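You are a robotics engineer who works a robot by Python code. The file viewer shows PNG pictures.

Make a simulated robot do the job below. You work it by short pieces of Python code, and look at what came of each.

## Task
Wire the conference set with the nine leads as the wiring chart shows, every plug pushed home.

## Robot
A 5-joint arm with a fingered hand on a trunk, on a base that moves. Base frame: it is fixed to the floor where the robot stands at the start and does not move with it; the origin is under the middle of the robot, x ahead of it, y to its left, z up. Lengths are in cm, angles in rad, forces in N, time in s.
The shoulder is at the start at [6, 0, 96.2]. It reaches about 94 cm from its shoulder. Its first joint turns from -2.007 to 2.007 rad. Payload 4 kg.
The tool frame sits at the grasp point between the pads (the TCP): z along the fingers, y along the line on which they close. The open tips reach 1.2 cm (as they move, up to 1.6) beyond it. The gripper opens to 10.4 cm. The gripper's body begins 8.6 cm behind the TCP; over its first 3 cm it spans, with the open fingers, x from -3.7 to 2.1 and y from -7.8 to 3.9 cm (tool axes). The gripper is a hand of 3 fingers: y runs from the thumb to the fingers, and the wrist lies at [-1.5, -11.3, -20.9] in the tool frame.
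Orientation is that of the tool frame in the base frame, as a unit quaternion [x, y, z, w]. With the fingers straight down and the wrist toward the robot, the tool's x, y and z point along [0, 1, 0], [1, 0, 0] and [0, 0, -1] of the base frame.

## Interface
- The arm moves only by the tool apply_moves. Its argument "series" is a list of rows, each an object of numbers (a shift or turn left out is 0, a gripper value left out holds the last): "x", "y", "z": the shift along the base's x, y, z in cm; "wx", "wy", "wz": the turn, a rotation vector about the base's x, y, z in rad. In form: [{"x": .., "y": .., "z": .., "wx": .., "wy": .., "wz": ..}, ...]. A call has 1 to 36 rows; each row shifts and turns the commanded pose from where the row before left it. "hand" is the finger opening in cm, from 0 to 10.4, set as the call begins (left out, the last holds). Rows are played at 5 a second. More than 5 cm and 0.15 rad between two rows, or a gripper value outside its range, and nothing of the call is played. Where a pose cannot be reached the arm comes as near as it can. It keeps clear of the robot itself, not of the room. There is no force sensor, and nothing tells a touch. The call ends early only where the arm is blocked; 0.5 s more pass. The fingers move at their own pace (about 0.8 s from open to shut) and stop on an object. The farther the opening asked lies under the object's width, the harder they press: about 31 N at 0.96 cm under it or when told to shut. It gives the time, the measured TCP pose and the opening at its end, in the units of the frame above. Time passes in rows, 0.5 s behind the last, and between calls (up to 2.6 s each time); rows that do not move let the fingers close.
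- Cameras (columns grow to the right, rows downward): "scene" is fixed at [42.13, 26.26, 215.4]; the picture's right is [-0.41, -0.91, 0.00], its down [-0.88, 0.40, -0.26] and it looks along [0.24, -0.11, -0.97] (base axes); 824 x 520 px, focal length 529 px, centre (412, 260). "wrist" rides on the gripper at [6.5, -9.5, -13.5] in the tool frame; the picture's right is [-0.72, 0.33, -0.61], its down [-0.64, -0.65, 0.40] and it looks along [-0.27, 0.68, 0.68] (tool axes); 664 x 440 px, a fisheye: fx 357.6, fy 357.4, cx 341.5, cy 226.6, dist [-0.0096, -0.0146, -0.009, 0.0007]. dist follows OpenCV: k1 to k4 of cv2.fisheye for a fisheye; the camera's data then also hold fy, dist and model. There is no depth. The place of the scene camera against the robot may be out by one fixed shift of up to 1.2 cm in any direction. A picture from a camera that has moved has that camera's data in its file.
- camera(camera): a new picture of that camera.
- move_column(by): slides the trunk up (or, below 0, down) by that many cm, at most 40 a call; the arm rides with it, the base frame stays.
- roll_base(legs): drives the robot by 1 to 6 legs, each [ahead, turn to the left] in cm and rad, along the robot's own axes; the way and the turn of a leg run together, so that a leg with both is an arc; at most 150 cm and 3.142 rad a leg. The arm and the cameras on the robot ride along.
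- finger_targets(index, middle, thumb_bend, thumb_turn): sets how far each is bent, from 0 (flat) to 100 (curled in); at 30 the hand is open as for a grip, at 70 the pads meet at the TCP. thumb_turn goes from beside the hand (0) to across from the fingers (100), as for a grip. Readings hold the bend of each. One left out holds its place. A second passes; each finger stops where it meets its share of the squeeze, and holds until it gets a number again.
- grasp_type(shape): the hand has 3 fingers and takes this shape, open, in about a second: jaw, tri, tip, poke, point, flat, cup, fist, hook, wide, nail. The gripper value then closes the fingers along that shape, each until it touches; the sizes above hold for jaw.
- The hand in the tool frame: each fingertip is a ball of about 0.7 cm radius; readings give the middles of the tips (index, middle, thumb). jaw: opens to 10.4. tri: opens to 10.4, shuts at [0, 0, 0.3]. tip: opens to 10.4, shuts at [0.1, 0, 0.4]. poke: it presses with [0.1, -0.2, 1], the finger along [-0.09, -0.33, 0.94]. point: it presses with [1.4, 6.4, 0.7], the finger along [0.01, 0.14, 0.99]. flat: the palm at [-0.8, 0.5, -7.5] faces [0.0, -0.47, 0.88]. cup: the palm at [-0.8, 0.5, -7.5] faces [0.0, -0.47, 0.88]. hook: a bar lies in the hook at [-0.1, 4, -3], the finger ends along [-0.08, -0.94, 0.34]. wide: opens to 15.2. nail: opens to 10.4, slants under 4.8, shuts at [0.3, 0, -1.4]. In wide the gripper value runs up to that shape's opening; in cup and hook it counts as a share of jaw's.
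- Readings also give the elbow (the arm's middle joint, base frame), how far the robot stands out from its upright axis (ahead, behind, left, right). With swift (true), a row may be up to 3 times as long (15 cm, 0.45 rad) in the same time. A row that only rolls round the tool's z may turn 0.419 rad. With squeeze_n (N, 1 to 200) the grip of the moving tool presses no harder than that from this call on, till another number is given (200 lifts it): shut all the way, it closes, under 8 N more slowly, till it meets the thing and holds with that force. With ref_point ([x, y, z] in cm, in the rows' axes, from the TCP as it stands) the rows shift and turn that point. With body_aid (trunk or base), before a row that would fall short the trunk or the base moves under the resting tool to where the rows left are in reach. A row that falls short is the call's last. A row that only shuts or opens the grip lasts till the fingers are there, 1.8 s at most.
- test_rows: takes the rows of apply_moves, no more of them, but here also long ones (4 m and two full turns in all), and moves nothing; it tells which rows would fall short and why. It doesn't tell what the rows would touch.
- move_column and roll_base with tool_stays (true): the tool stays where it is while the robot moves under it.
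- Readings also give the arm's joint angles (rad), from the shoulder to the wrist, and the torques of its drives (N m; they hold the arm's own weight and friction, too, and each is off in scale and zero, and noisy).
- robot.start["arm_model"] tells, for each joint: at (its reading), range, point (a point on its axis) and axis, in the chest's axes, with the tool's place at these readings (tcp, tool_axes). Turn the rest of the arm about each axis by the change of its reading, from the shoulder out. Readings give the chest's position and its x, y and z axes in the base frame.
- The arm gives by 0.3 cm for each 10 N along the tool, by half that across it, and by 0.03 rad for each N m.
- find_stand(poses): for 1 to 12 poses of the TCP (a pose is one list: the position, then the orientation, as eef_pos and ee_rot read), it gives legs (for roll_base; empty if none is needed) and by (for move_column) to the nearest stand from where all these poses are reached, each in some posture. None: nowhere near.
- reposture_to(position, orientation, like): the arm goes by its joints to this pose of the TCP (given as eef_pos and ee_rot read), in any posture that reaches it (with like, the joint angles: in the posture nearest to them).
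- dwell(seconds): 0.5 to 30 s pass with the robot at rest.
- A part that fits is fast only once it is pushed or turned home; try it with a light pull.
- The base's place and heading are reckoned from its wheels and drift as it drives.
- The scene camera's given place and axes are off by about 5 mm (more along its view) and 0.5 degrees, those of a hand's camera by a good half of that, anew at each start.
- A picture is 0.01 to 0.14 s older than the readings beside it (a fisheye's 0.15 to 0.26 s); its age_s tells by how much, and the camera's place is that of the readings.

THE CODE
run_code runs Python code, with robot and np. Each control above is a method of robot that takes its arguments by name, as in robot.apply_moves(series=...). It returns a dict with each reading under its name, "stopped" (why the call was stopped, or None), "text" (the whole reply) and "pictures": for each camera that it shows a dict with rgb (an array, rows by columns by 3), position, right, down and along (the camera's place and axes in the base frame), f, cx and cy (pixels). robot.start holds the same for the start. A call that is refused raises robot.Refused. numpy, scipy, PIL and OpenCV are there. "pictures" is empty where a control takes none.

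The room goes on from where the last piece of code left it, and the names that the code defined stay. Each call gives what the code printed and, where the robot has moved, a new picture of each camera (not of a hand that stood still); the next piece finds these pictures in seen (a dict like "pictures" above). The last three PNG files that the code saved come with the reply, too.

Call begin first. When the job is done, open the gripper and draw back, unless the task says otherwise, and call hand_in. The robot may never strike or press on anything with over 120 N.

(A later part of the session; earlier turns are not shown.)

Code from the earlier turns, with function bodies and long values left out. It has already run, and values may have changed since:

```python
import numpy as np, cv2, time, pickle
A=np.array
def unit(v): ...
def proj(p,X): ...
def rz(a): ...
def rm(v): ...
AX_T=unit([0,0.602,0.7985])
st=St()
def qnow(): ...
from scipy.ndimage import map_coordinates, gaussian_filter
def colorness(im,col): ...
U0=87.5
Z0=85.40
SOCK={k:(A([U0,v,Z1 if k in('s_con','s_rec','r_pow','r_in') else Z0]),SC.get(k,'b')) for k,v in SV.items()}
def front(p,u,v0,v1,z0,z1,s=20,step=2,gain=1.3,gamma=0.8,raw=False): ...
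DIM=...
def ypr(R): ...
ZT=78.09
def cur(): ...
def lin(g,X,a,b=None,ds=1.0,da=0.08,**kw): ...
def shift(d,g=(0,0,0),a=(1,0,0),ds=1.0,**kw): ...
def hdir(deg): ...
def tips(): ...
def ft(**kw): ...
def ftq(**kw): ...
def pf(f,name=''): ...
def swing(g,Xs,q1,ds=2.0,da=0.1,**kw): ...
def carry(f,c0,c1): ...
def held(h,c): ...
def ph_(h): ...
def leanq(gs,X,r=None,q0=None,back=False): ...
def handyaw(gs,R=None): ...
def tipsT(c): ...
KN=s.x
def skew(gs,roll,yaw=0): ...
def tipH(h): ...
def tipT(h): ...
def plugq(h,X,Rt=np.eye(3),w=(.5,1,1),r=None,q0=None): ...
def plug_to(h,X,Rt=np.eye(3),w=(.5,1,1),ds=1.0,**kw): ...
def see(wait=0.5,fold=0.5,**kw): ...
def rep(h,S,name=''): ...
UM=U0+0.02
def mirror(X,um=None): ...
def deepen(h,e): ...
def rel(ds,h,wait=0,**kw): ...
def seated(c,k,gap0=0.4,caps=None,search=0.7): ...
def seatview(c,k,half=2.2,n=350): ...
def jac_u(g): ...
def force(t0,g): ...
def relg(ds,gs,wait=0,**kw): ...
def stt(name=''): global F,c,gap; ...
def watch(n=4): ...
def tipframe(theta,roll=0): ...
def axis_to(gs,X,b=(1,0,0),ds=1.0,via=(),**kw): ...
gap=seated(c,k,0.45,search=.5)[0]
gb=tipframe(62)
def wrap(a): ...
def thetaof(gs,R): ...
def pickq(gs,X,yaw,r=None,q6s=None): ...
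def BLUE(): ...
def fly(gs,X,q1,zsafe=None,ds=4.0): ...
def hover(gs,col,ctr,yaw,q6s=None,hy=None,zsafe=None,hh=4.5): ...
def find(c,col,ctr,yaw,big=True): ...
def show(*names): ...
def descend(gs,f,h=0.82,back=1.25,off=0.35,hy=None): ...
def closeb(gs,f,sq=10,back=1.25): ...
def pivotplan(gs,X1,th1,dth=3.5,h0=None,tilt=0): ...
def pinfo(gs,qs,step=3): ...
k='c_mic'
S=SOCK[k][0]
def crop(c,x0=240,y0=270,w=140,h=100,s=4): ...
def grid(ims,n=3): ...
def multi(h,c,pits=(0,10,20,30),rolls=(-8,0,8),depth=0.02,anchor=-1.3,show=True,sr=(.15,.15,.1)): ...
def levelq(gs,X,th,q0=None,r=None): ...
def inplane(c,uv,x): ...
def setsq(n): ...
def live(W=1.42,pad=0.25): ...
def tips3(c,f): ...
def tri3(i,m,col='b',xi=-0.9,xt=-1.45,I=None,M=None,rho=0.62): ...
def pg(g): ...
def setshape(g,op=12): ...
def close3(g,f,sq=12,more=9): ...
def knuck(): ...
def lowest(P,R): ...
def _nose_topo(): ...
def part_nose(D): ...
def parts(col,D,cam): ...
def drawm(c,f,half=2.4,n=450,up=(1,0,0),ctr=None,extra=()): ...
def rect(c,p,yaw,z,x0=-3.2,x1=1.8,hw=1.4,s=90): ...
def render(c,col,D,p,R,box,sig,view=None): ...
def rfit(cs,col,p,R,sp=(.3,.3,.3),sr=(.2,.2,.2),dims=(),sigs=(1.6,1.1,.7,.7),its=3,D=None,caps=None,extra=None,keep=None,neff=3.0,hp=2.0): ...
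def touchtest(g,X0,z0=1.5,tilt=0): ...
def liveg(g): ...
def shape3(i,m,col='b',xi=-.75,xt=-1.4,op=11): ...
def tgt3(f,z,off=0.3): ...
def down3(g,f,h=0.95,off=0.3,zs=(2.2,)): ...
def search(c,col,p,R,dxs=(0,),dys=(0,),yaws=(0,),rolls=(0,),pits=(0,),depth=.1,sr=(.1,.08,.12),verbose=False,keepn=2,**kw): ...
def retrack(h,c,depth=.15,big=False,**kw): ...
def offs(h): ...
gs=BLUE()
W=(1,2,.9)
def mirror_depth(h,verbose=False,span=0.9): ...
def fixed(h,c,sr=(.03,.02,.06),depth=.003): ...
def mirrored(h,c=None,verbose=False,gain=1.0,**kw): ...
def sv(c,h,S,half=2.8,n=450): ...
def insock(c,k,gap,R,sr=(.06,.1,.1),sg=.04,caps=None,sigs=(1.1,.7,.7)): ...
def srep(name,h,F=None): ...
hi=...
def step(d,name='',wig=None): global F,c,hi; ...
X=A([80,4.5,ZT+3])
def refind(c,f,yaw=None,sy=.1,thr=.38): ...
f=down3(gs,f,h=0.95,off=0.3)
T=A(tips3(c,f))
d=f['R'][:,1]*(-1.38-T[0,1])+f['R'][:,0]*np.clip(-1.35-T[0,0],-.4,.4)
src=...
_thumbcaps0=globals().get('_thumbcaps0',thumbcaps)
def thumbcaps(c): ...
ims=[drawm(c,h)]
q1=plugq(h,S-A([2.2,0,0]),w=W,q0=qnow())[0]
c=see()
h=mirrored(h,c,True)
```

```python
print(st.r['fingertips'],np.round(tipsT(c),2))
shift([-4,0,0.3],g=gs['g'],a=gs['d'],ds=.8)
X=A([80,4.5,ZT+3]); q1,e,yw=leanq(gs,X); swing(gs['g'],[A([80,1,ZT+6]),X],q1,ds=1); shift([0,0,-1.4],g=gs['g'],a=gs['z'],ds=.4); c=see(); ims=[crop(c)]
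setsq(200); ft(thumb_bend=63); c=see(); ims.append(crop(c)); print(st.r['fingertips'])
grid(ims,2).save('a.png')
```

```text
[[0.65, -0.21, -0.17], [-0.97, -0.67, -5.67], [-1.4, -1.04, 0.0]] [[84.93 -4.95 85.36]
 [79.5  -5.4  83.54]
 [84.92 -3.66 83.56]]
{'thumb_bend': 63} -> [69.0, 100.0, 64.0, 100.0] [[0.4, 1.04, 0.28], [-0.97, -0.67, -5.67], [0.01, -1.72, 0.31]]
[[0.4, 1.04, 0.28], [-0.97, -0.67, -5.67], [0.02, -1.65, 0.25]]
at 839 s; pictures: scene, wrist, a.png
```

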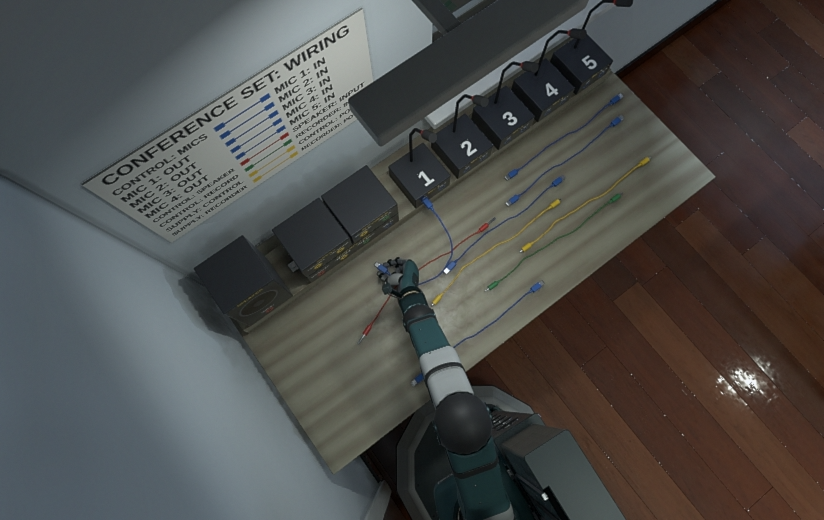

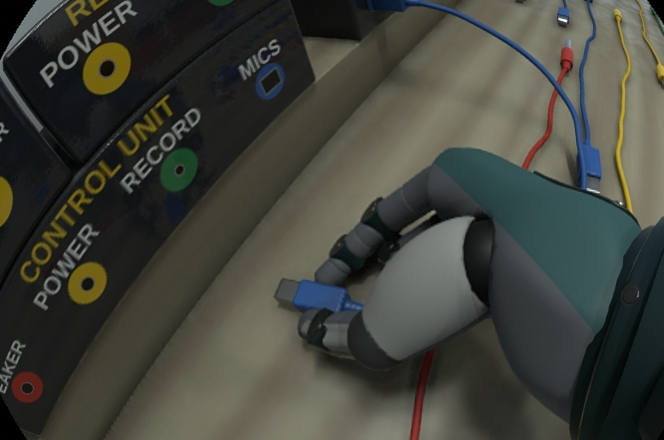

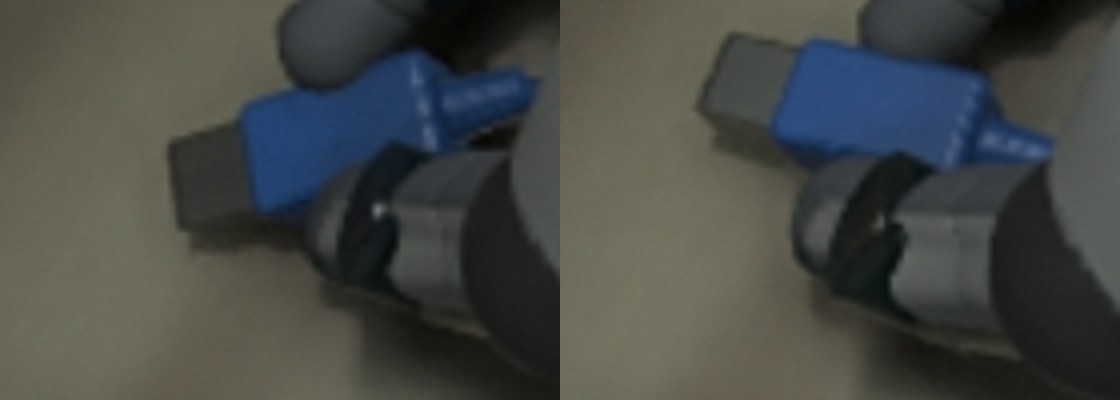

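```python
src='''
class Halt(Exception): pass
def check(h,name='',cost=.45,tx=.45):
    T=A(h['c']['r']['fingertips'])
    if h['med']>cost or abs(T[2,0]-h.get('tx',0))>tx:
        grid([crop(h['c'],220,240,180,130,3),drawm(h['c'],h)],2).save('halt.png'); ph_(h); raise Halt('%s: cost %.2f thumb %s'%(name,h['med'],T[2]))
def grab2(gs,f,sq=10.5,tb=65,xi=-1.35,h=0.95,zs=(2.2,)):
    """come down round a plug that lies at the pinch's heading, and close"""
    f=down3(gs,f,h=h,off=0.3,zs=zs); c=f['c']; w=DIM[f['col']].get('wb',.61)
    T=A(tips3(c,f)); d=f['R'][:,1]*(-w-.64-T[0,1])+f['R'][:,0]*np.clip(xi-T[0,0],-.5,.5); d[2]=0
    shift(d,g=gs['g'],a=gs['z'],ds=.3); ftq(thumb_bend=gs['tb']-3); setsq(sq); ftq(thumb_bend=tb); c=see(0.6)
    h=search(c,f['col'],f['p'],f['R'],yaws=(0,wrap(handyaw(gs)-f['yaw'])),depth=.05); ph_(h); return h
'''
open('lib47.py','w').write(src); exec(src)
shift([0,0,-0.55],g=gs['g'],a=gs['z'],ds=.3); ftq(thumb_bend=46); shift([0,0,1.8],g=gs['g'],a=gs['z'],ds=.6); ft(index=75); shift([0,-1,0],g=gs['g'],a=gs['z']); c=see()
f=find(c,'b',A([80.8,3.6]),18); f=refind(c,f); pf(f); drawm(c,f).save('a.png')
```

```text
{'index': 75} -> [75.0, 100.0, 52.0, 100.0] [[0.43, -0.4, -0.3], [-0.97, -0.67, -5.67], [0.04, -3.95, 0.2]]
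 front [81.811  3.975 78.695] ypr [11.  -0.3  0. ] n 1937 cost 0.30 sd [0.005 0.005 0.002] [0.2 0.2 0.2]
at 844 s; pictures: scene, wrist, a.png
```

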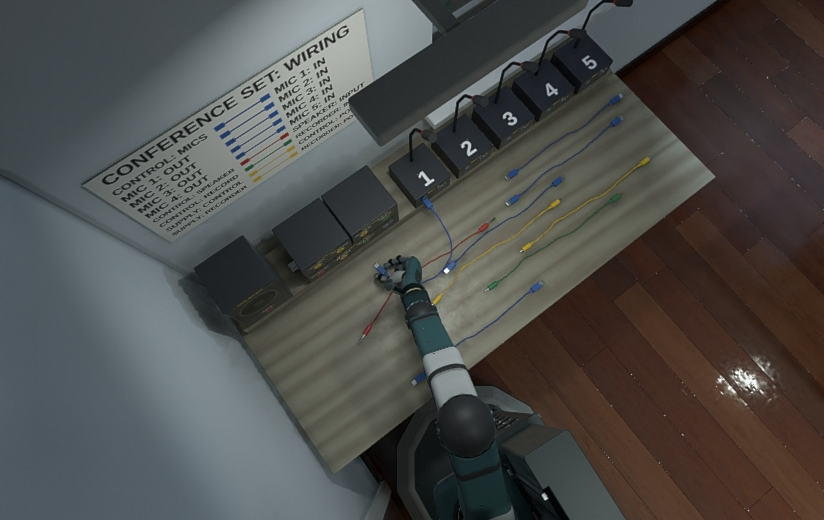

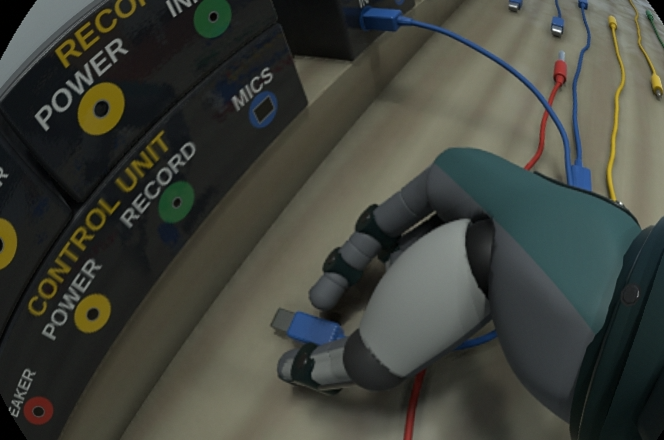

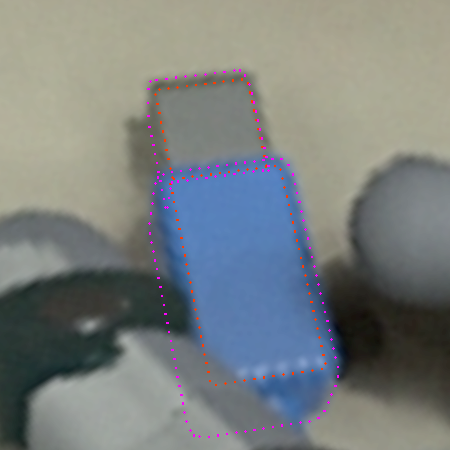

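```python
src='''
def pinch(i,theta=None,tx=0.4,W=1.44,roll=2.5,I=None):
    """two-finger grip frame with the thumb's tip at x=tx; without theta, the greatest lean that the curled middle's knuckle allows"""
    from scipy.optimize import brentq
    I=fI(i) if I is None else I; y_=brentq(lambda y:np.linalg.norm(I-A([tx,y,.33]))-(W+1.2),-6,I[1]-.5); T=A([tx,y_,.33]); y=unit(I-T)
    z0=unit(AX_T-y*(AX_T@y)); x0=np.cross(y,z0)
    def mk(th):
        t=np.radians(th); d=x0*np.cos(t)+z0*np.sin(t)
        g=skew(dict(d=d,y=y,z=np.cross(d,y),g=(I+T)/2,i=i,tb=70+(y_+.82)/.1315,turn=100-tx/.132,tx=tx),roll); g['off']=np.degrees(np.arctan2(AX_T@g['y'],AX_T@g['d'])); g['kn']=-(KN-g['g'])@g['z']; return g
    return mk(brentq(lambda th:mk(th)['kn']-0.03,10,85) if theta is None else theta)
def setpinch(g,op=9):
    setsq(200)
    for _ in range(3):
        ftq(index=g['i'],middle=100,thumb_bend=g['tb']-op,thumb_turn=g['turn'])
        if st.r['bend'][1]>97 and abs(tips()[2,0]-g['tx'])<.15 and abs(tips()[0,1]-fI(g['i'])[1])<.2: break
'''
open('lib48.py','w').write(src); exec(src)
for i in (70,72,73,74,75,76):
    for tx in (0,.4):
        g=pinch(i,tx=tx); print(i,tx,'theta %.1f side %.1f off %.1f tb %.1f'%(g['theta'],g['side'],g['off'],g['tb']))
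gs=pinch(75,tx=.35); setpinch(gs); print(st.r['fingertips'])
X=tgt3(f,2.6); q1,e,yw=leanq(gs,X); print(yw); swing(gs['g'],[X],q1)
h=grab2(gs,f,sq=11,tb=66,xi=-1.35); h['tx']=gs['tx']; print(st.r['fingertips'],st.r['bend']); ims=[drawm(h['c'],h)]; check(h,'closed')
shift([0,0,2],g=gs['g'],a=gs['z'],ds=.5); c=see(); h=retrack(h,c,depth=.08); h['tx']=gs['tx']; ph_(h); print(offs(h),h['p'],st.r['fingertips']); ims.append(drawm(c,h)); grid(ims,2).save('a.png')
```

```text
70 0 theta 56.5 side 39.8 off 45.0 tb 62.8
70 0.4 theta 66.5 side 40.5 off 42.9 tb 62.3
72 0 theta 53.4 side 34.1 off 40.1 tb 58.9
72 0.4 theta 64.3 side 34.6 off 37.5 tb 58.5
73 0 theta 50.8 side 30.8 off 37.6 tb 57.2
73 0.4 theta 62.3 side 31.3 off 34.5 tb 56.8
74 0 theta 47.2 side 27.4 off 35.2 tb 55.7
74 0.4 theta 59.4 side 27.8 off 31.4 tb 55.3
75 0 theta 42.0 side 23.6 off 33.2 tb 54.4
75 0.4 theta 54.9 side 24.0 off 28.5 tb 54.0
76 0 theta 34.3 side 19.6 off 32.3 tb 53.4
76 0.4 theta 47.6 side 20.0 off 26.2 tb 53.0
[[0.43, -0.4, -0.3], [-0.97, -0.67, -5.67], [0.36, -4.09, 0.28]]
9.749169548010041
down: yaw 11.5 hand 9.8 tips [[-1.41, -1.62, 0.33], [-6.56, -2.36, 2.27], [-1.48, 2.11, 0.52]] F [-0.7  0.1  0.4] cost 0.15
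  held: tip [ 1.792 -1.25   2.181] axis [ 0.617 -0.006  0.787] theta 53.3 side 38.9 ypr [19.2  3.5 11.8] cost 0.31 I,M,T [[-1.54, -0.97, 0.49], [-6.58, -0.41, 2.69], [-0.87, 1.33, -0.12]]
[[0.39, -0.24, -0.33], [-0.97, -0.67, -5.67], [0.4, -2.57, 0.5]] [74.0, 100.0, 60.0, 99.0]
  held: tip [ 1.813 -0.83   2.044] axis [0.631 0.19  0.752] theta 50.4 side 21.9 ypr [ 7.7  3.3 -0.4] cost 0.23 I,M,T [[-1.27, -1.16, 0.23], [-6.22, -2.11, 2.48], [-1.15, 1.33, 0.18]]
27.587343686802864 [81.951  3.542 80.826] [[0.39, -0.24, -0.33], [-0.97, -0.67, -5.67], [0.38, -2.61, 0.43]]
at 854 s; pictures: scene, wrist, a.png
```

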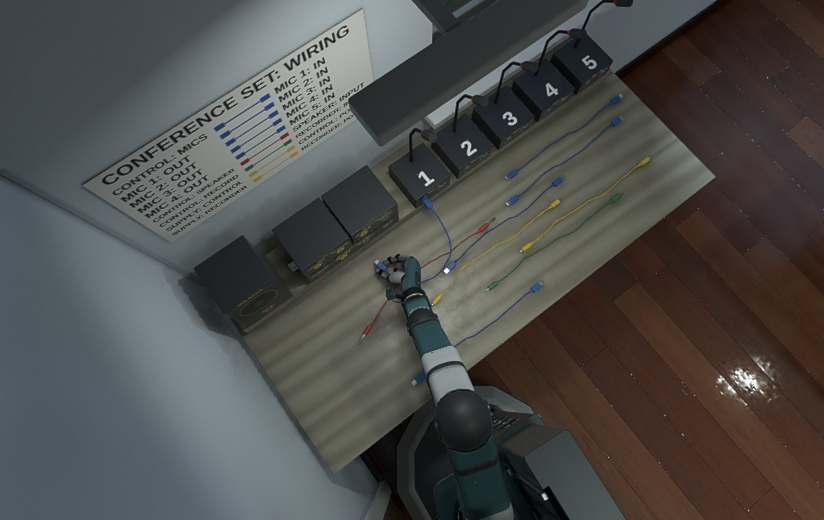

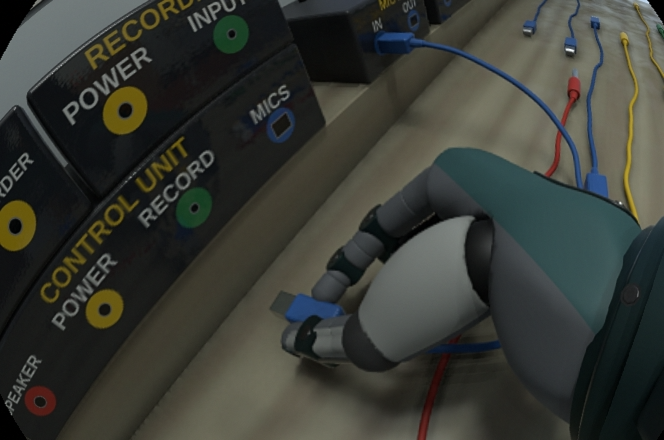

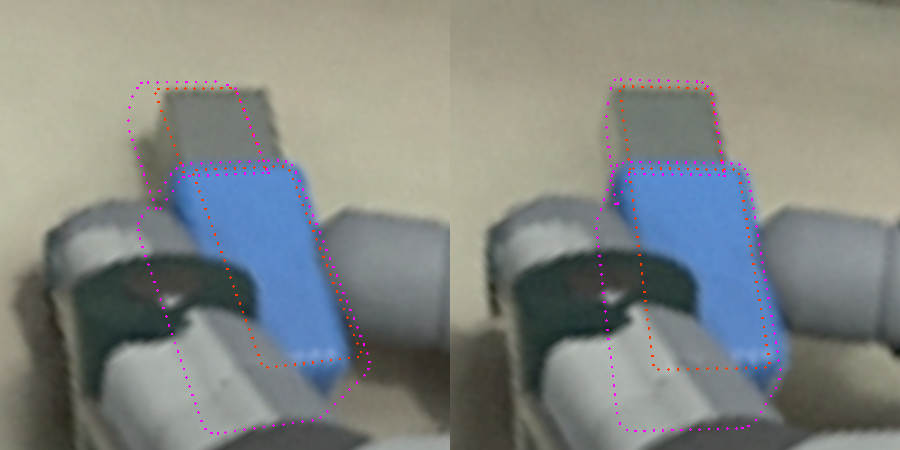

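```python
src='''
thumbcaps=_thumbcaps0
def best(h,c,depth=.08,rolls=(-4,0,4),yaws=(0,),pits=(0,),**kw):
    g=search(c,h['col'],*carry(h,h['c'],c),rolls=rolls if h['col']=='b' else (0,),yaws=yaws,pits=pits,depth=depth,**kw); g['tx']=h.get('tx',0); return g
'''
open('lib49.py','w').write(src); exec(src)
h=best(h,c,yaws=(0,4),keepn=3,verbose=True); ims=[drawm(c,h)]; print(offs(h)); check(h)
print(plugq(h,S-A([2,0,0]),w=W,q0=qnow()))
q1=plugq(h,S-A([2.5,0,0]),w=W,q0=qnow())[0]; swing(tipH(h),[A([83.5,2,84.5]),S-A([2.5,0,0])],q1,ds=.8); c=see(); h=best(h,c); ph_(h); print(offs(h)); rep(h,S); ims.append(sv(c,h,S)); check(h,'near')
plug_to(h,S-A([.6,0,0]),w=W,ds=.5); c=see(); h=mirrored(h,c,True); ph_(h); rep(h,S); ims.append(sv(c,h,S))
grid(ims,3).save('a.png')
```

```text
held: tip [ 1.803 -0.859  2.048] axis [0.619 0.177 0.765] theta 51.1 side 22.9 ypr [ 8.6  2.4 -0.1] cost 0.27 I,M,T [[-1.28, -1.15, 0.2], [-6.28, -2.0, 2.39], [-1.12, 1.34, 0.15]]
  held: tip [ 1.804 -0.849  2.069] axis [0.626 0.173 0.761] theta 50.6 side 23.0 ypr [ 8.8  2.9 -0.1] cost 0.27 I,M,T [[-1.3, -1.13, 0.24], [-6.29, -1.97, 2.47], [-1.14, 1.35, 0.18]]
  held: tip [ 1.812 -0.879  2.021] axis [0.619 0.176 0.765] theta 51.2 side 23.1 ypr [8.7 2.4 0.2] cost 0.27 I,M,T [[-1.26, -1.15, 0.18], [-6.27, -1.99, 2.37], [-1.1, 1.33, 0.11]]
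28.445609646345062
(array([ 1.89 ,  0.608,  0.   ,  1.791,  0.   , -0.203,  1.325]), np.float64(0.002363941680629995), array([2.942, 0.209, 1.472]))
  held: tip [ 1.863 -0.91   1.991] axis [0.634 0.157 0.757] theta 50.2 side 24.6 ypr [3.9 1.4 2.8] cost 0.23 I,M,T [[-1.28, -1.13, 0.2], [-6.25, -1.84, 2.5], [-1.08, 1.35, 0.07]]
30.805335609957478
 tip-socket [-2.57  0.11  0.08] ypr [3.9 1.4 2.8] tipH [ 1.84 -0.92  1.96] cost 0.23 tq [  0.87 -12.2   -4.79  -1.32] rings 5
   mirror e 1.40 contrast 28 [ 5  3  4  7 11 17 21 22 22 23 23 24 23 21 17 10  6  5  4  4  7 25 41 41 25  7]
  held: tip [ 1.503 -0.15   3.1  ] axis [0.65  0.172 0.74 ] theta 49.0 side 22.9 ypr [3.7 1.7 1.2] cost 0.24 I,M,T [[-1.97, -0.73, 1.32], [-6.88, -1.58, 3.71], [-1.72, 1.76, 1.3]]
 tip-socket [ 0.31 -0.49 -1.11] ypr [3.7 1.7 1.2] tipH [ 1.48 -0.16  3.07] cost 0.24 tq [  0.9  -12.78  -4.98  -1.28] rings 5
at 859 s; pictures: scene, wrist, a.png
```

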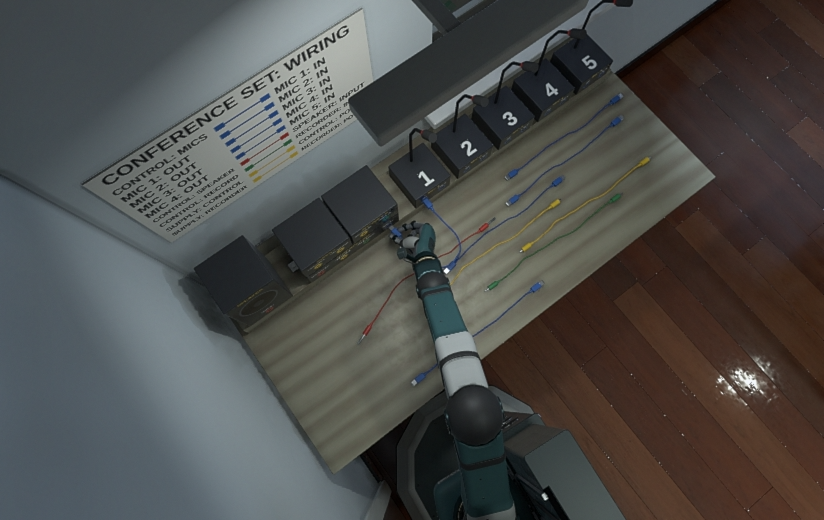

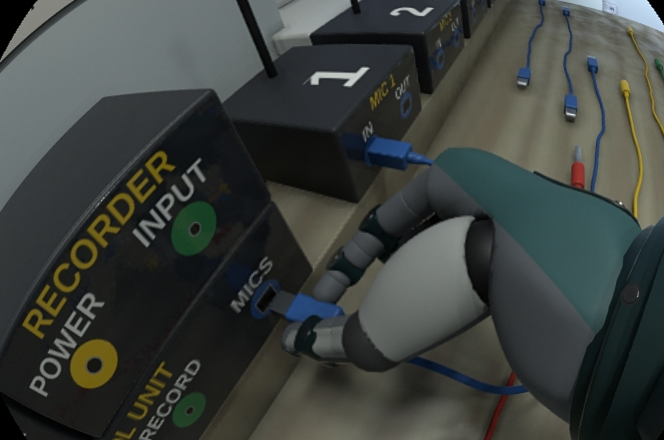

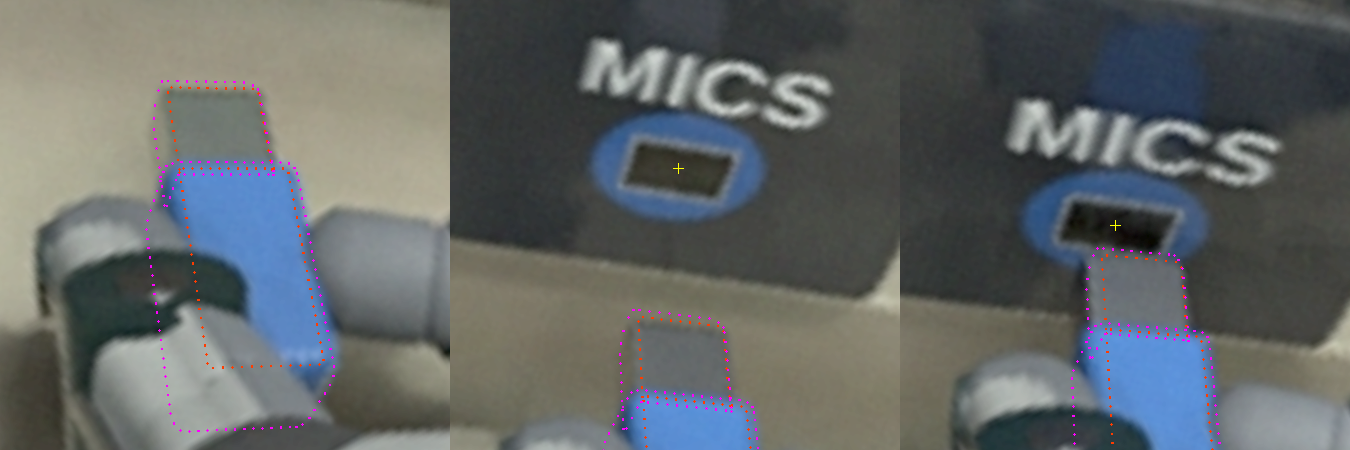

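```python
h=fixed(deepen(h,-1.40),c); rep(h,S)
src='''
def crossing(h,dX=0):
    c=h['c']; X=mirror(h['p']+dX+A([0,0,.37 if h['col']=='b' else .25])); o=c['position']+dX; return o+(X-o)*(UM-o[0])/(X[0]-o[0])
def mirror_depth(h,verbose=False,span=0.7):
    """shift along the sight line that puts the mirrored metal/body junction where it is seen"""
    c=h['c']; D=h['D']; col=h['col']; p,R=h['p'],h['R']; w=unit(p-c['position']); o=c['position']
    up=R[:,2] if col=='b' else unit(-w+R[:,0]*(w@R[:,0]))
    lat=np.cross(up,R[:,0]); top_=D['ht'] if col=='b' else D['rp']
    es=np.arange(-1.2,1.21,0.03); ys=np.linspace(-.35,.35,9) if col=='b' else np.linspace(-.06,.06,3)
    X=mirror(p+es[:,None,None]*w+up*top_+ys[None,:,None]*lat)
    uv=proj(c,X).astype(np.float32); V=cv2.remap(c['rgb'].astype(np.float32),uv[...,0],uv[...,1],cv2.INTER_LINEAR)
    Y=o+(X[:,len(ys)//2]-o)*((UM-o[0])/(X[:,len(ys)//2,0]-o[0]))[:,None]
    ring=np.min([np.linalg.norm((Y-s)[:,1:],axis=1) for s,_ in SOCK.values()],0)<1.3
    C=gaussian_filter(colorness(V,col).mean(1),1.0); n=np.searchsorted(es,span+.2)
    if ring.any(): n=max(20,min(n,np.argmax(ring)))
    Cm=np.r_[np.maximum.accumulate(C[:n][::-1])[::-1],np.full(len(C)-n,C[n-1])]
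    g=np.r_[np.zeros(6),Cm[:-12]-Cm[12:],np.zeros(6)]; g[np.abs(es)>span]=0
    ks=[k for k in range(1,len(g)-1) if g[k]>=.55*g.max() and g[k]>=g[k-1] and g[k]>=g[k+1]]; k=ks[-1] if ks else g.argmax()
    hi=Cm[max(0,k-8)]; lo=Cm[min(k+9,len(C)-1)]; m=(hi+lo)/2; j=max(1,k-8)
    while j<len(C)-1 and Cm[j]>m: j+=1
    e=np.interp(m,[Cm[j],Cm[j-1]],[es[j],es[j-1]]); Lm=V.min(2).max(1); txt=Lm[max(0,j-3):j+5].max()-np.median(Lm)
    if verbose: print('   mirror e %.2f contrast %.0f text %.0f at z %.2f'%(e,hi-lo,txt,Y[j,2]),np.round(C[::4]).astype(int))
    return e,(hi-lo if txt<25 else 0)
'''
open('lib50.py','w').write(src); exec(src)
print([(d,np.round(crossing(h,A([-d,0,0]))[2]-Z0,2)) for d in (0,.3,.6,.9)])
rel([[-.3,0,0],[-.3,0,0]],h); c=see(); h=mirrored(h,c,True); rep(h,S)
grid([front(c,U0,S[1]-3,S[1]+3,Z0-2,Z0+5,s=70,step=1),sv(c,h,S,half=3.2,n=490)],2).save('a.png')
```

```text
tip-socket [-0.47 -0.14 -0.03] ypr [4.1 0.2 1.8] tipH [ 1.83 -0.88  1.96] cost 0.26 tq [  0.9  -12.78  -4.98  -1.28] rings 5
[(0, np.float64(2.27)), (0.3, np.float64(2.5)), (0.6, np.float64(2.71)), (0.9, np.float64(2.9))]
   mirror e 0.39 contrast 13 text 3 at z 87.61 [ 6  2  4  6 12 18 20 21 21 20 20 18 15 12  8  5  4  4  4  3  3]
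 tip-socket [-0.89 -0.22 -0.42] ypr [ 3.8 -0.6  1.8] tipH [ 1.7  -0.69  2.29] cost 0.19 tq [  0.78 -12.52  -5.07  -1.31] rings 5
at 860 s; pictures: scene, wrist, a.png
```

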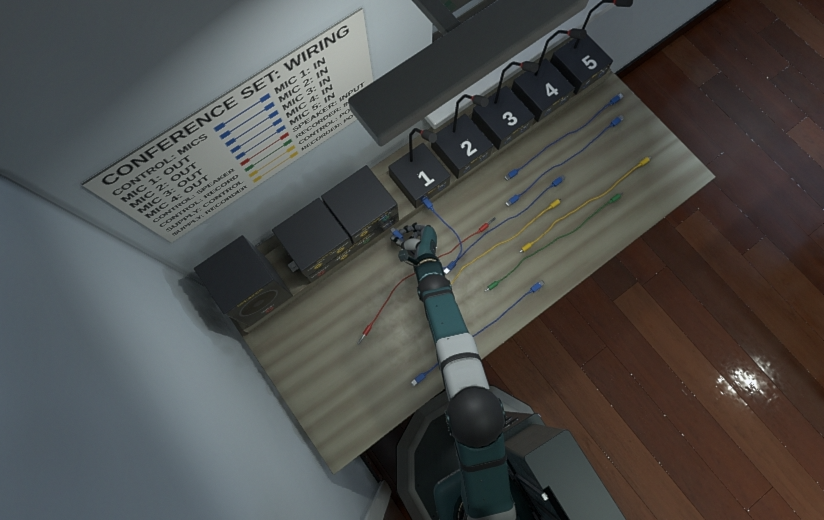

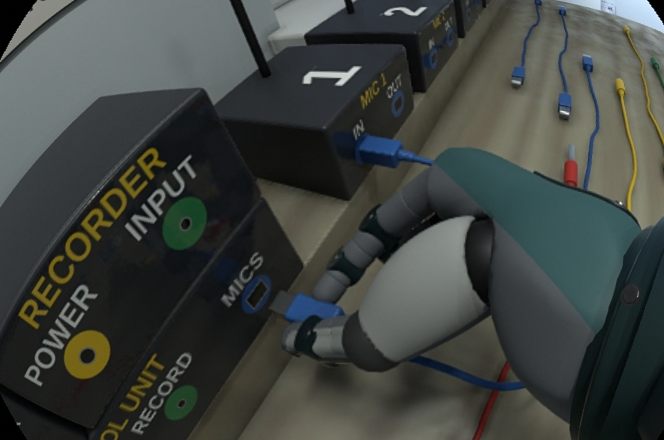

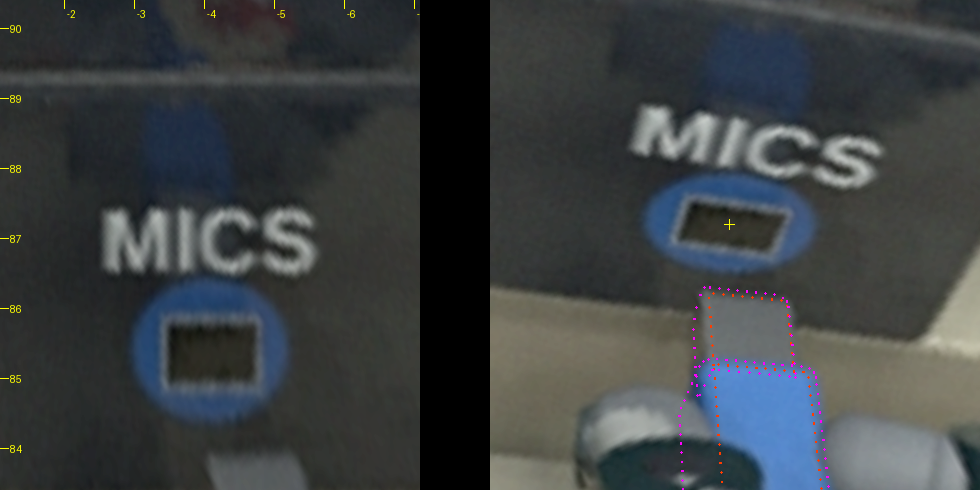

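```python
h=fixed(deepen(h,-0.08),c); h['tx']=gs['tx']; ph_(h)
plug_to(h,S-A([.6,0,0]),w=W,ds=.3); c=see(); h=fixed(h,c); h['tx']=gs['tx']; rep(h,S); check(h); ims=[sv(c,h,S,n=400)]
d=S-tipT(h); rel([[0.2,d[1],d[2]],[d[0]-0.2-0.2,0,0]],h); c=see(); t0=tq(); h=fixed(h,c); rep(h,S); ims.append(sv(c,h,S,n=400))
d=S-tipT(h); rel([[0.1,d[1],d[2]*.7],[d[0]-0.1+0.2,0,0]],h); c=see(); F=force(t0,tipH(h)); hi=insock(c,k,1.1,h['R']); srep('in',hi,F); ims.append(sv(c,hi,S,n=400)); rep(fixed(h,c),S)
grid(ims,3).save('a.png')
```

```text
held: tip [ 1.745 -0.723  2.255] axis [0.618 0.178 0.766] theta 51.5 side 23.3 ypr [ 3.7 -0.8  1.6] cost 0.19 I,M,T [[-1.43, -1.06, 0.4], [-6.43, -1.89, 2.59], [-1.17, 1.42, 0.38]]
 tip-socket [-0.57 -0.01  0.07] ypr [3.8 0.8 0.9] tipH [ 1.76 -0.72  2.21] cost 0.22 tq [  0.87 -12.52  -4.92  -1.3 ] rings 5
 tip-socket [-0.23  0.01 -0.01] ypr [4.4 0.8 1.5] tipH [ 1.75 -0.73  2.22] cost 0.24 tq [  0.84 -12.61  -4.93  -1.31] rings 5
in gap 1.12 ypr [3.6 0.4 0.4] cost 0.21 I,T [[-1.38, -1.06, 0.3], [-1.13, 1.42, 0.35]] [ 1.3  0.1 -0.2]
 tip-socket [0.2  0.01 0.01] ypr [4.  1.4 1. ] tipH [ 1.76 -0.72  2.21] cost 0.22 tq [  0.47 -12.6   -5.28  -1.35] rings 3
at 864 s; pictures: scene, wrist, a.png
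```

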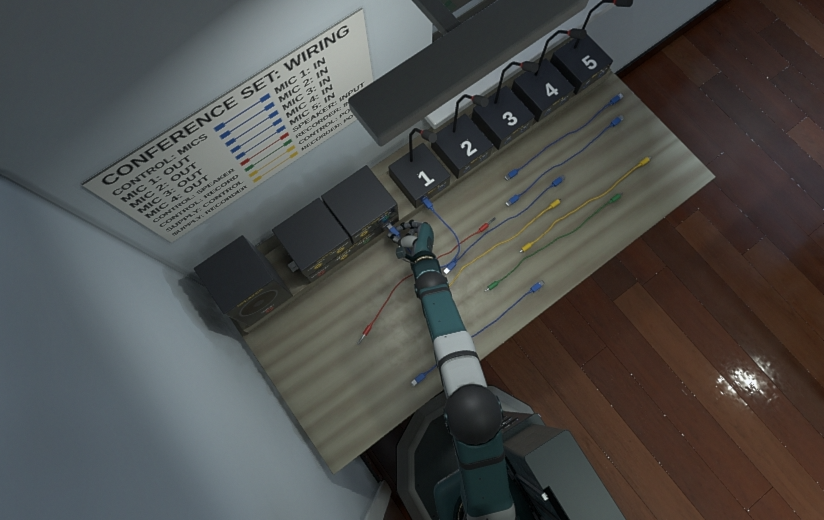

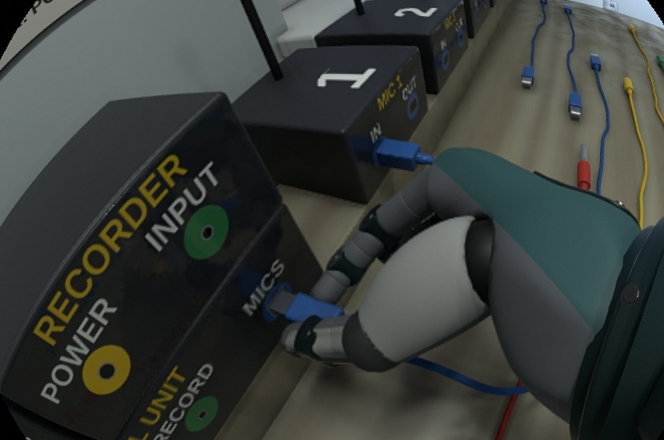

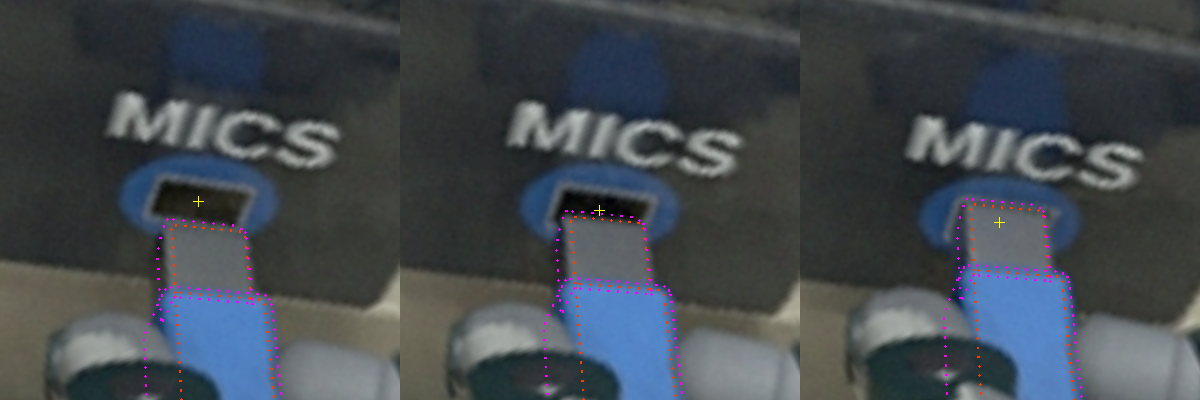

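```python
rel([[0.8,0.06,0.03]],h); F1=force(t0,tipH(h)); c=see(); F=force(t0,tipH(h)); print(F1,F)
his=[insock(c,k,g0,hi['R']) for g0 in (1.0,.7,.4)]; hi=min(his,key=lambda h:h['med']); srep('push',hi,F); print(st.r['fingertips'],seated(c,k,hi['gap'],search=.4)); grid([sv(c,hi,S),seatview(c,k,3,450)],2).save('a.png')
```

```text
[3.85  2.701 0.077] [4.69  2.747 0.292]
push gap 0.60 ypr [ 2.3 -3.  -0. ] cost 0.36 I,T [[-1.24, -1.09, 0.28], [-1.17, 1.48, 0.24]] [4.7 2.7 0.3]
[[0.39, -0.24, -0.33], [-0.97, -0.67, -5.67], [0.31, -2.68, 0.46]] (0.5449498310895737, np.float64(60.809403270541296))
at 865 s; pictures: scene, wrist, a.png
```

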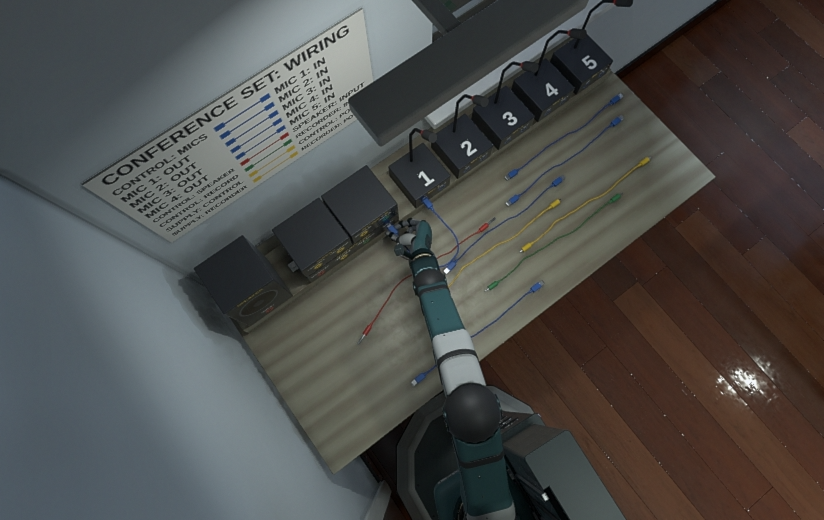

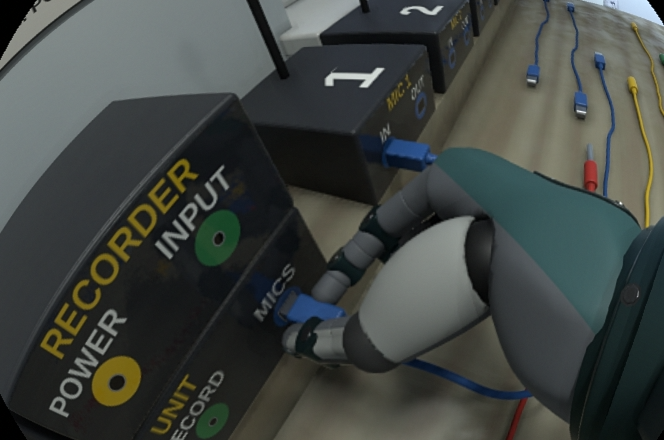

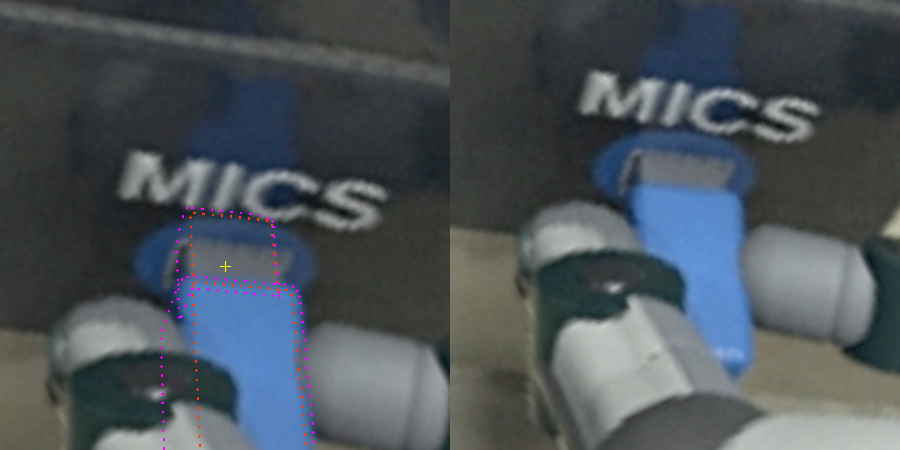

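```python
rel([[0,-0.12,-0.03],[0.6,0,0]],h); F1=force(t0,tipH(h)); c=see(); F=force(t0,tipH(h)); print(F1,F)
his=[insock(c,k,g0,hi['R']) for g0 in (.6,.35,.1)]; hi=min(his,key=lambda h:h['med']); srep('push',hi,F); print(st.r['fingertips'],seated(c,k,hi['gap'],search=.4)); grid([sv(c,hi,S),seatview(c,k,3,450)],2).save('a.png')
```

```text
[7.271 3.371 0.153] [ 7.653  2.983 -0.044]
push gap 0.51 ypr [ 5.  -5.7  0.2] cost 0.42 I,T [[-0.96, -1.06, 0.31], [-0.84, 1.41, 0.2]] [ 7.7  3.  -0. ]
[[0.37, -0.3, -0.33], [-0.97, -0.67, -5.67], [0.19, -2.65, 0.43]] (0.4232498959896052, np.float64(58.302996404221076))
at 866 s; pictures: scene, wrist, a.png
```

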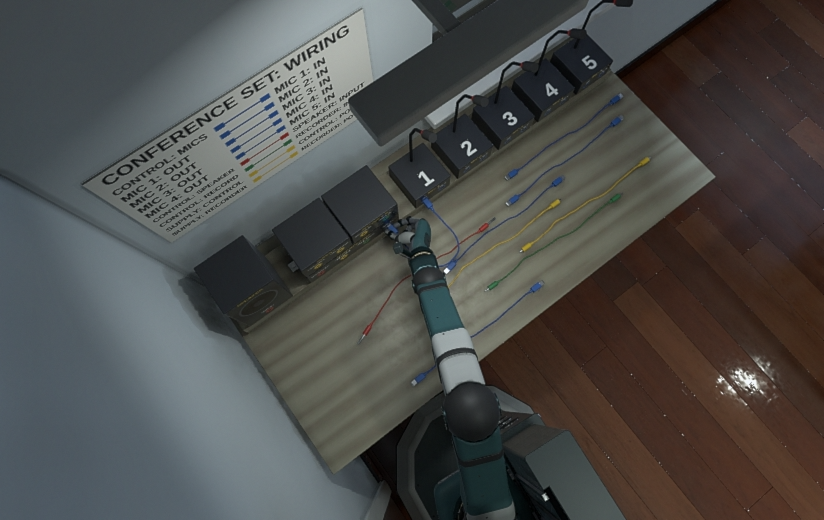

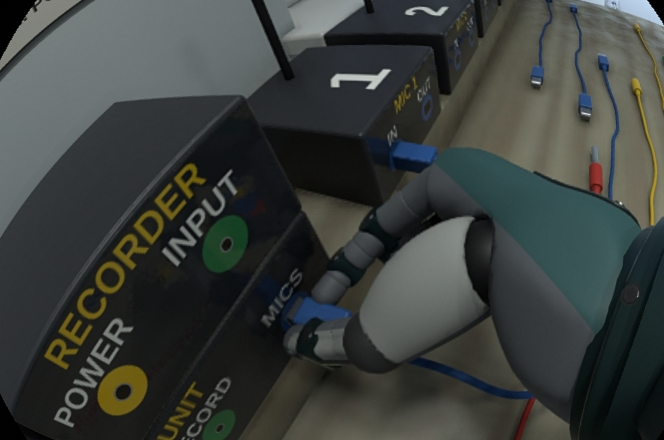

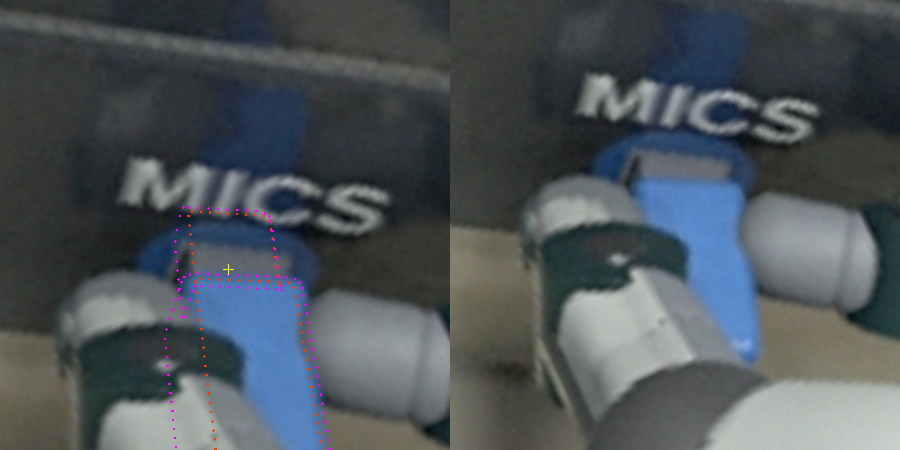

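```python
src='''
def letgo(gs,h,back=.3):
    rel([[-back,0,0]],h); setsq(200); ftq(thumb_bend=gs['tb']-8); rel([[0,-.3,0]],h)
def behind(gs,k,gap,up=.8,dx=.95,tb=None):
    """fingertips closed, above the boot behind the rear face"""
    S,col=SOCK[k]; L=DIM[col]['Lb']; I=tips()[0]; tb=70+(I[1]-np.sqrt(max(.1,1.5**2-(I[0]-gs['tx'])**2-(I[2]-.3)**2))+.82)/.1315
    g=dict(gs); g['g']=(I+A([gs['tx'],-.82-(70-tb)*.1315,.3]))/2
    P,R=cur(); X0=P+R@gs['g']; X1=A([U0-gap-L-dx-.5,X0[1],S[2]+1.7]); lin(gs['g'],A([X0[0]-1.2,X0[1],S[2]+1.0]),gs['d'],ds=.7); lin(gs['g'],X1,gs['d'],ds=.8)
    ftq(thumb_bend=tb); T=tips(); g['g']=(T[0]+T[2])/2; axis_to(g,A([U0-gap-L-dx-.3,S[1],S[2]+1.3]),ds=.6); c=see()
    n=-(c['R']@g['z']); n[0]=0; lin(g['g'],A([U0-gap-L-dx,S[1],S[2]])+unit(n)*up,g['d'],ds=.4); return g
def stt(name=''):
    global c,gap,F
    c=see(); F=force(t0,gb['g']); gap=seated(c,k,gap,search=0.5)[0]; print(name,'gap %.2f'%gap,'F',np.round(F,1),'tips-S',np.round(tipsT(c)[[0,2]]-S,2).tolist()); ims.append(seatview(c,k,3.5,350))
'''
open('lib51.py','w').write(src); exec(src)
letgo(gs,h); c=see(); gap=seated(c,k,.45,search=.5)[0]; print('gap',gap); ims=[seatview(c,k,3.5,350)]
gb=behind(gs,k,gap); c=see(); t0=tq(); stt('behind'); print(st.r['fingertips'])
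ims.append(crop(c,230,230,175,140,2)); grid(ims,3).save('a.png')
```

```text
gap 0.4935830998701142
behind gap 0.63 F [0.2 0.4 1. ] tips-S [[-4.11, -0.91, 0.73], [-3.96, 0.98, 0.75]]
[[0.43, -0.44, -0.27], [-0.97, -0.67, -5.67], [0.27, -2.2, 0.41]]
at 876 s; pictures: scene, wrist, a.png
```

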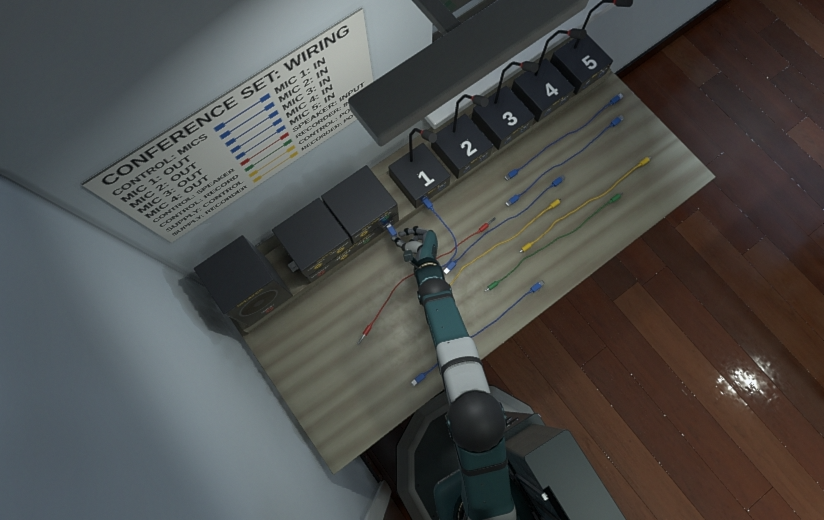

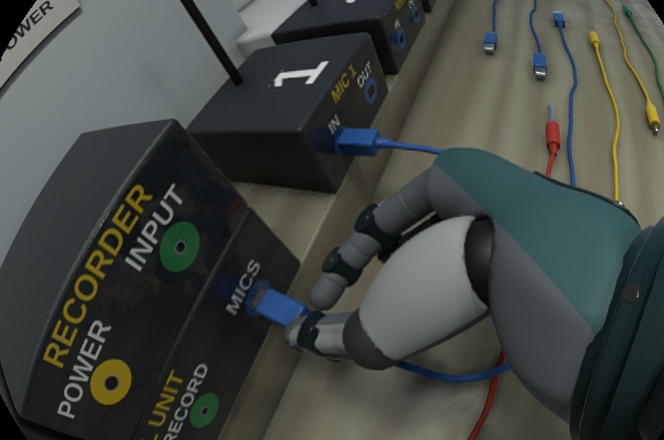

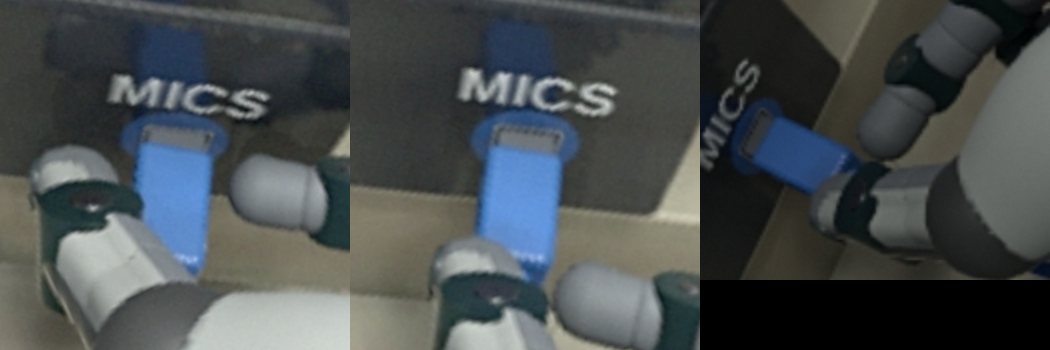

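```python
ft(thumb_bend=63.5); T=tips(); gb['g']=(T[0]+T[2])/2; c=see(); ims=[]; X=c['P']+c['R']@gb['g']; relg([[0,S[1]-X[1],0]],gb); c=see(); t0=tq(); stt('set')
for j in range(7):
    relg([[0.22,0,0]],gb); stt(j)
    if F[0]>16 or F[2]<-5 or (gap<0.05 and F[0]>12): break
grid(ims[-4:],4).save('a.png')
```

```text
{'thumb_bend': 63.5} -> [75.0, 100.0, 61.0, 100.0] [[0.43, -0.44, -0.27], [-0.97, -0.67, -5.67], [0.19, -2.18, 0.36]]
set gap 0.64 F [-2.9 -0.   1.7] tips-S [[-4.05, -0.89, 0.81], [-3.9, 0.9, 0.87]]
0 gap 0.65 F [ 1.1  0.9 -0.4] tips-S [[-3.94, -0.93, 0.9], [-3.71, 0.91, 0.89]]
1 gap 0.64 F [-0.5 -2.1 -0.5] tips-S [[-3.89, -0.92, 1.11], [-3.38, 0.51, 0.92]]
2 gap 0.69 F [-3.8 -1.2 -1.7] tips-S [[-3.38, -1.15, 1.03], [-3.18, 0.49, 0.97]]
3 gap 0.69 F [-3.7 -0.1  0.8] tips-S [[-3.23, -0.94, 1.12], [-2.8, 0.82, 1.12]]
4 gap 0.71 F [-3.6  0.7  1.4] tips-S [[-3.01, -1.06, 0.89], [-2.72, 1.1, 1.09]]
5 gap 0.71 F [-1.  -1.3 -1.8] tips-S [[-2.86, -0.91, 0.9], [-2.56, 0.92, 1.09]]
6 gap 0.69 F [-3.3 -0.1 -2.8] tips-S [[-2.66, -0.92, 1.1], [-2.32, 0.7, 1.02]]
at 888 s; pictures: scene, wrist, a.png
```

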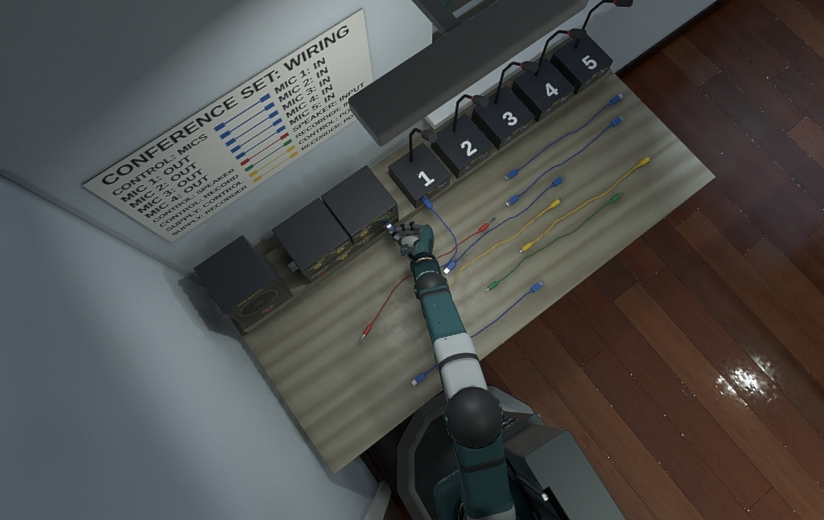

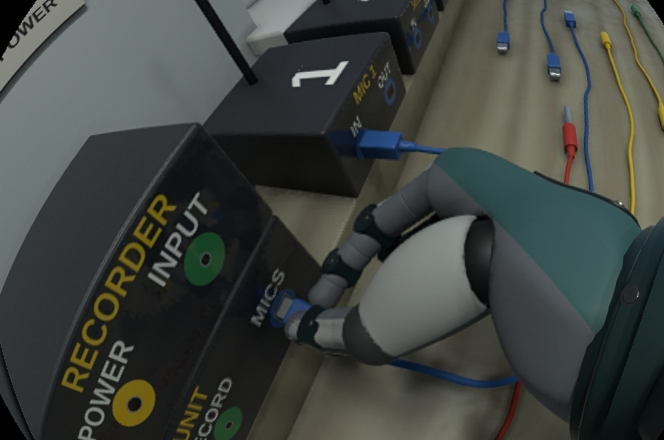

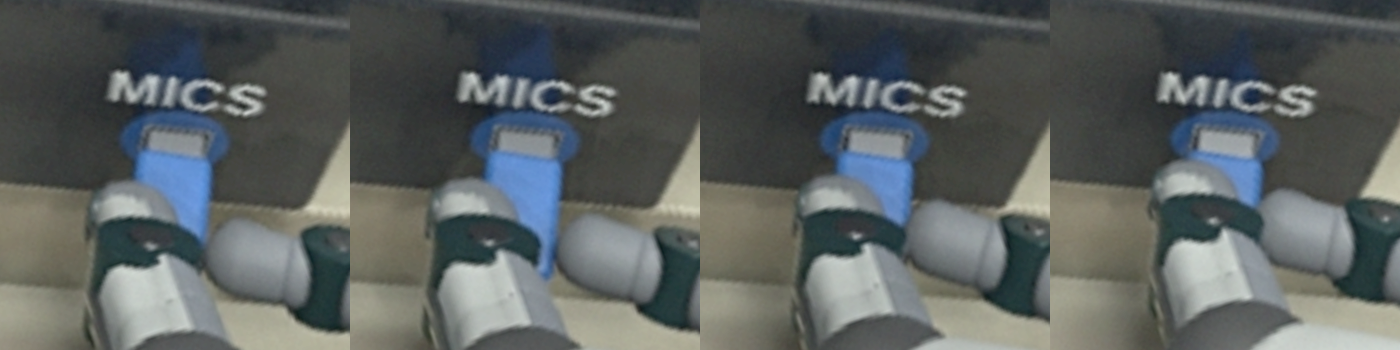

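```python
relg([[0,0,.5],[-1,0,.1],[-1,0,0],[-1,0,0]],gb); ftq(thumb_bend=50); c=see()
his=[insock(c,k,.65,rm([0,-np.radians(a),0])) for a in (0,8,16)]
for x in his: srep('',x)
hi=min(his,key=lambda h:h['med']); print('rear',hi['p']-hi['R'][:,0]*2.6-S); grid([sv(c,hi,S,half=3.5),seatview(c,k,3.5,450)],2).save('a.png')
```

```text
gap 0.60 ypr [-3.5  2.1 -0.8] cost 0.20 I,T [[-4.78, -1.38, 1.78], [-5.0, 1.76, 2.18]] 
 gap 0.50 ypr [-2.6  8.8  0.8] cost 0.27 I,T [[-4.66, -1.25, 2.4], [-4.78, 1.9, 2.73]] 
 gap 0.39 ypr [-1.5 18.1  1. ] cost 0.47 I,T [[-4.34, -1.12, 3.2], [-4.35, 2.03, 3.51]] 
rear [-3.189  0.194 -0.178]
at 891 s; pictures: scene, wrist, a.png
```

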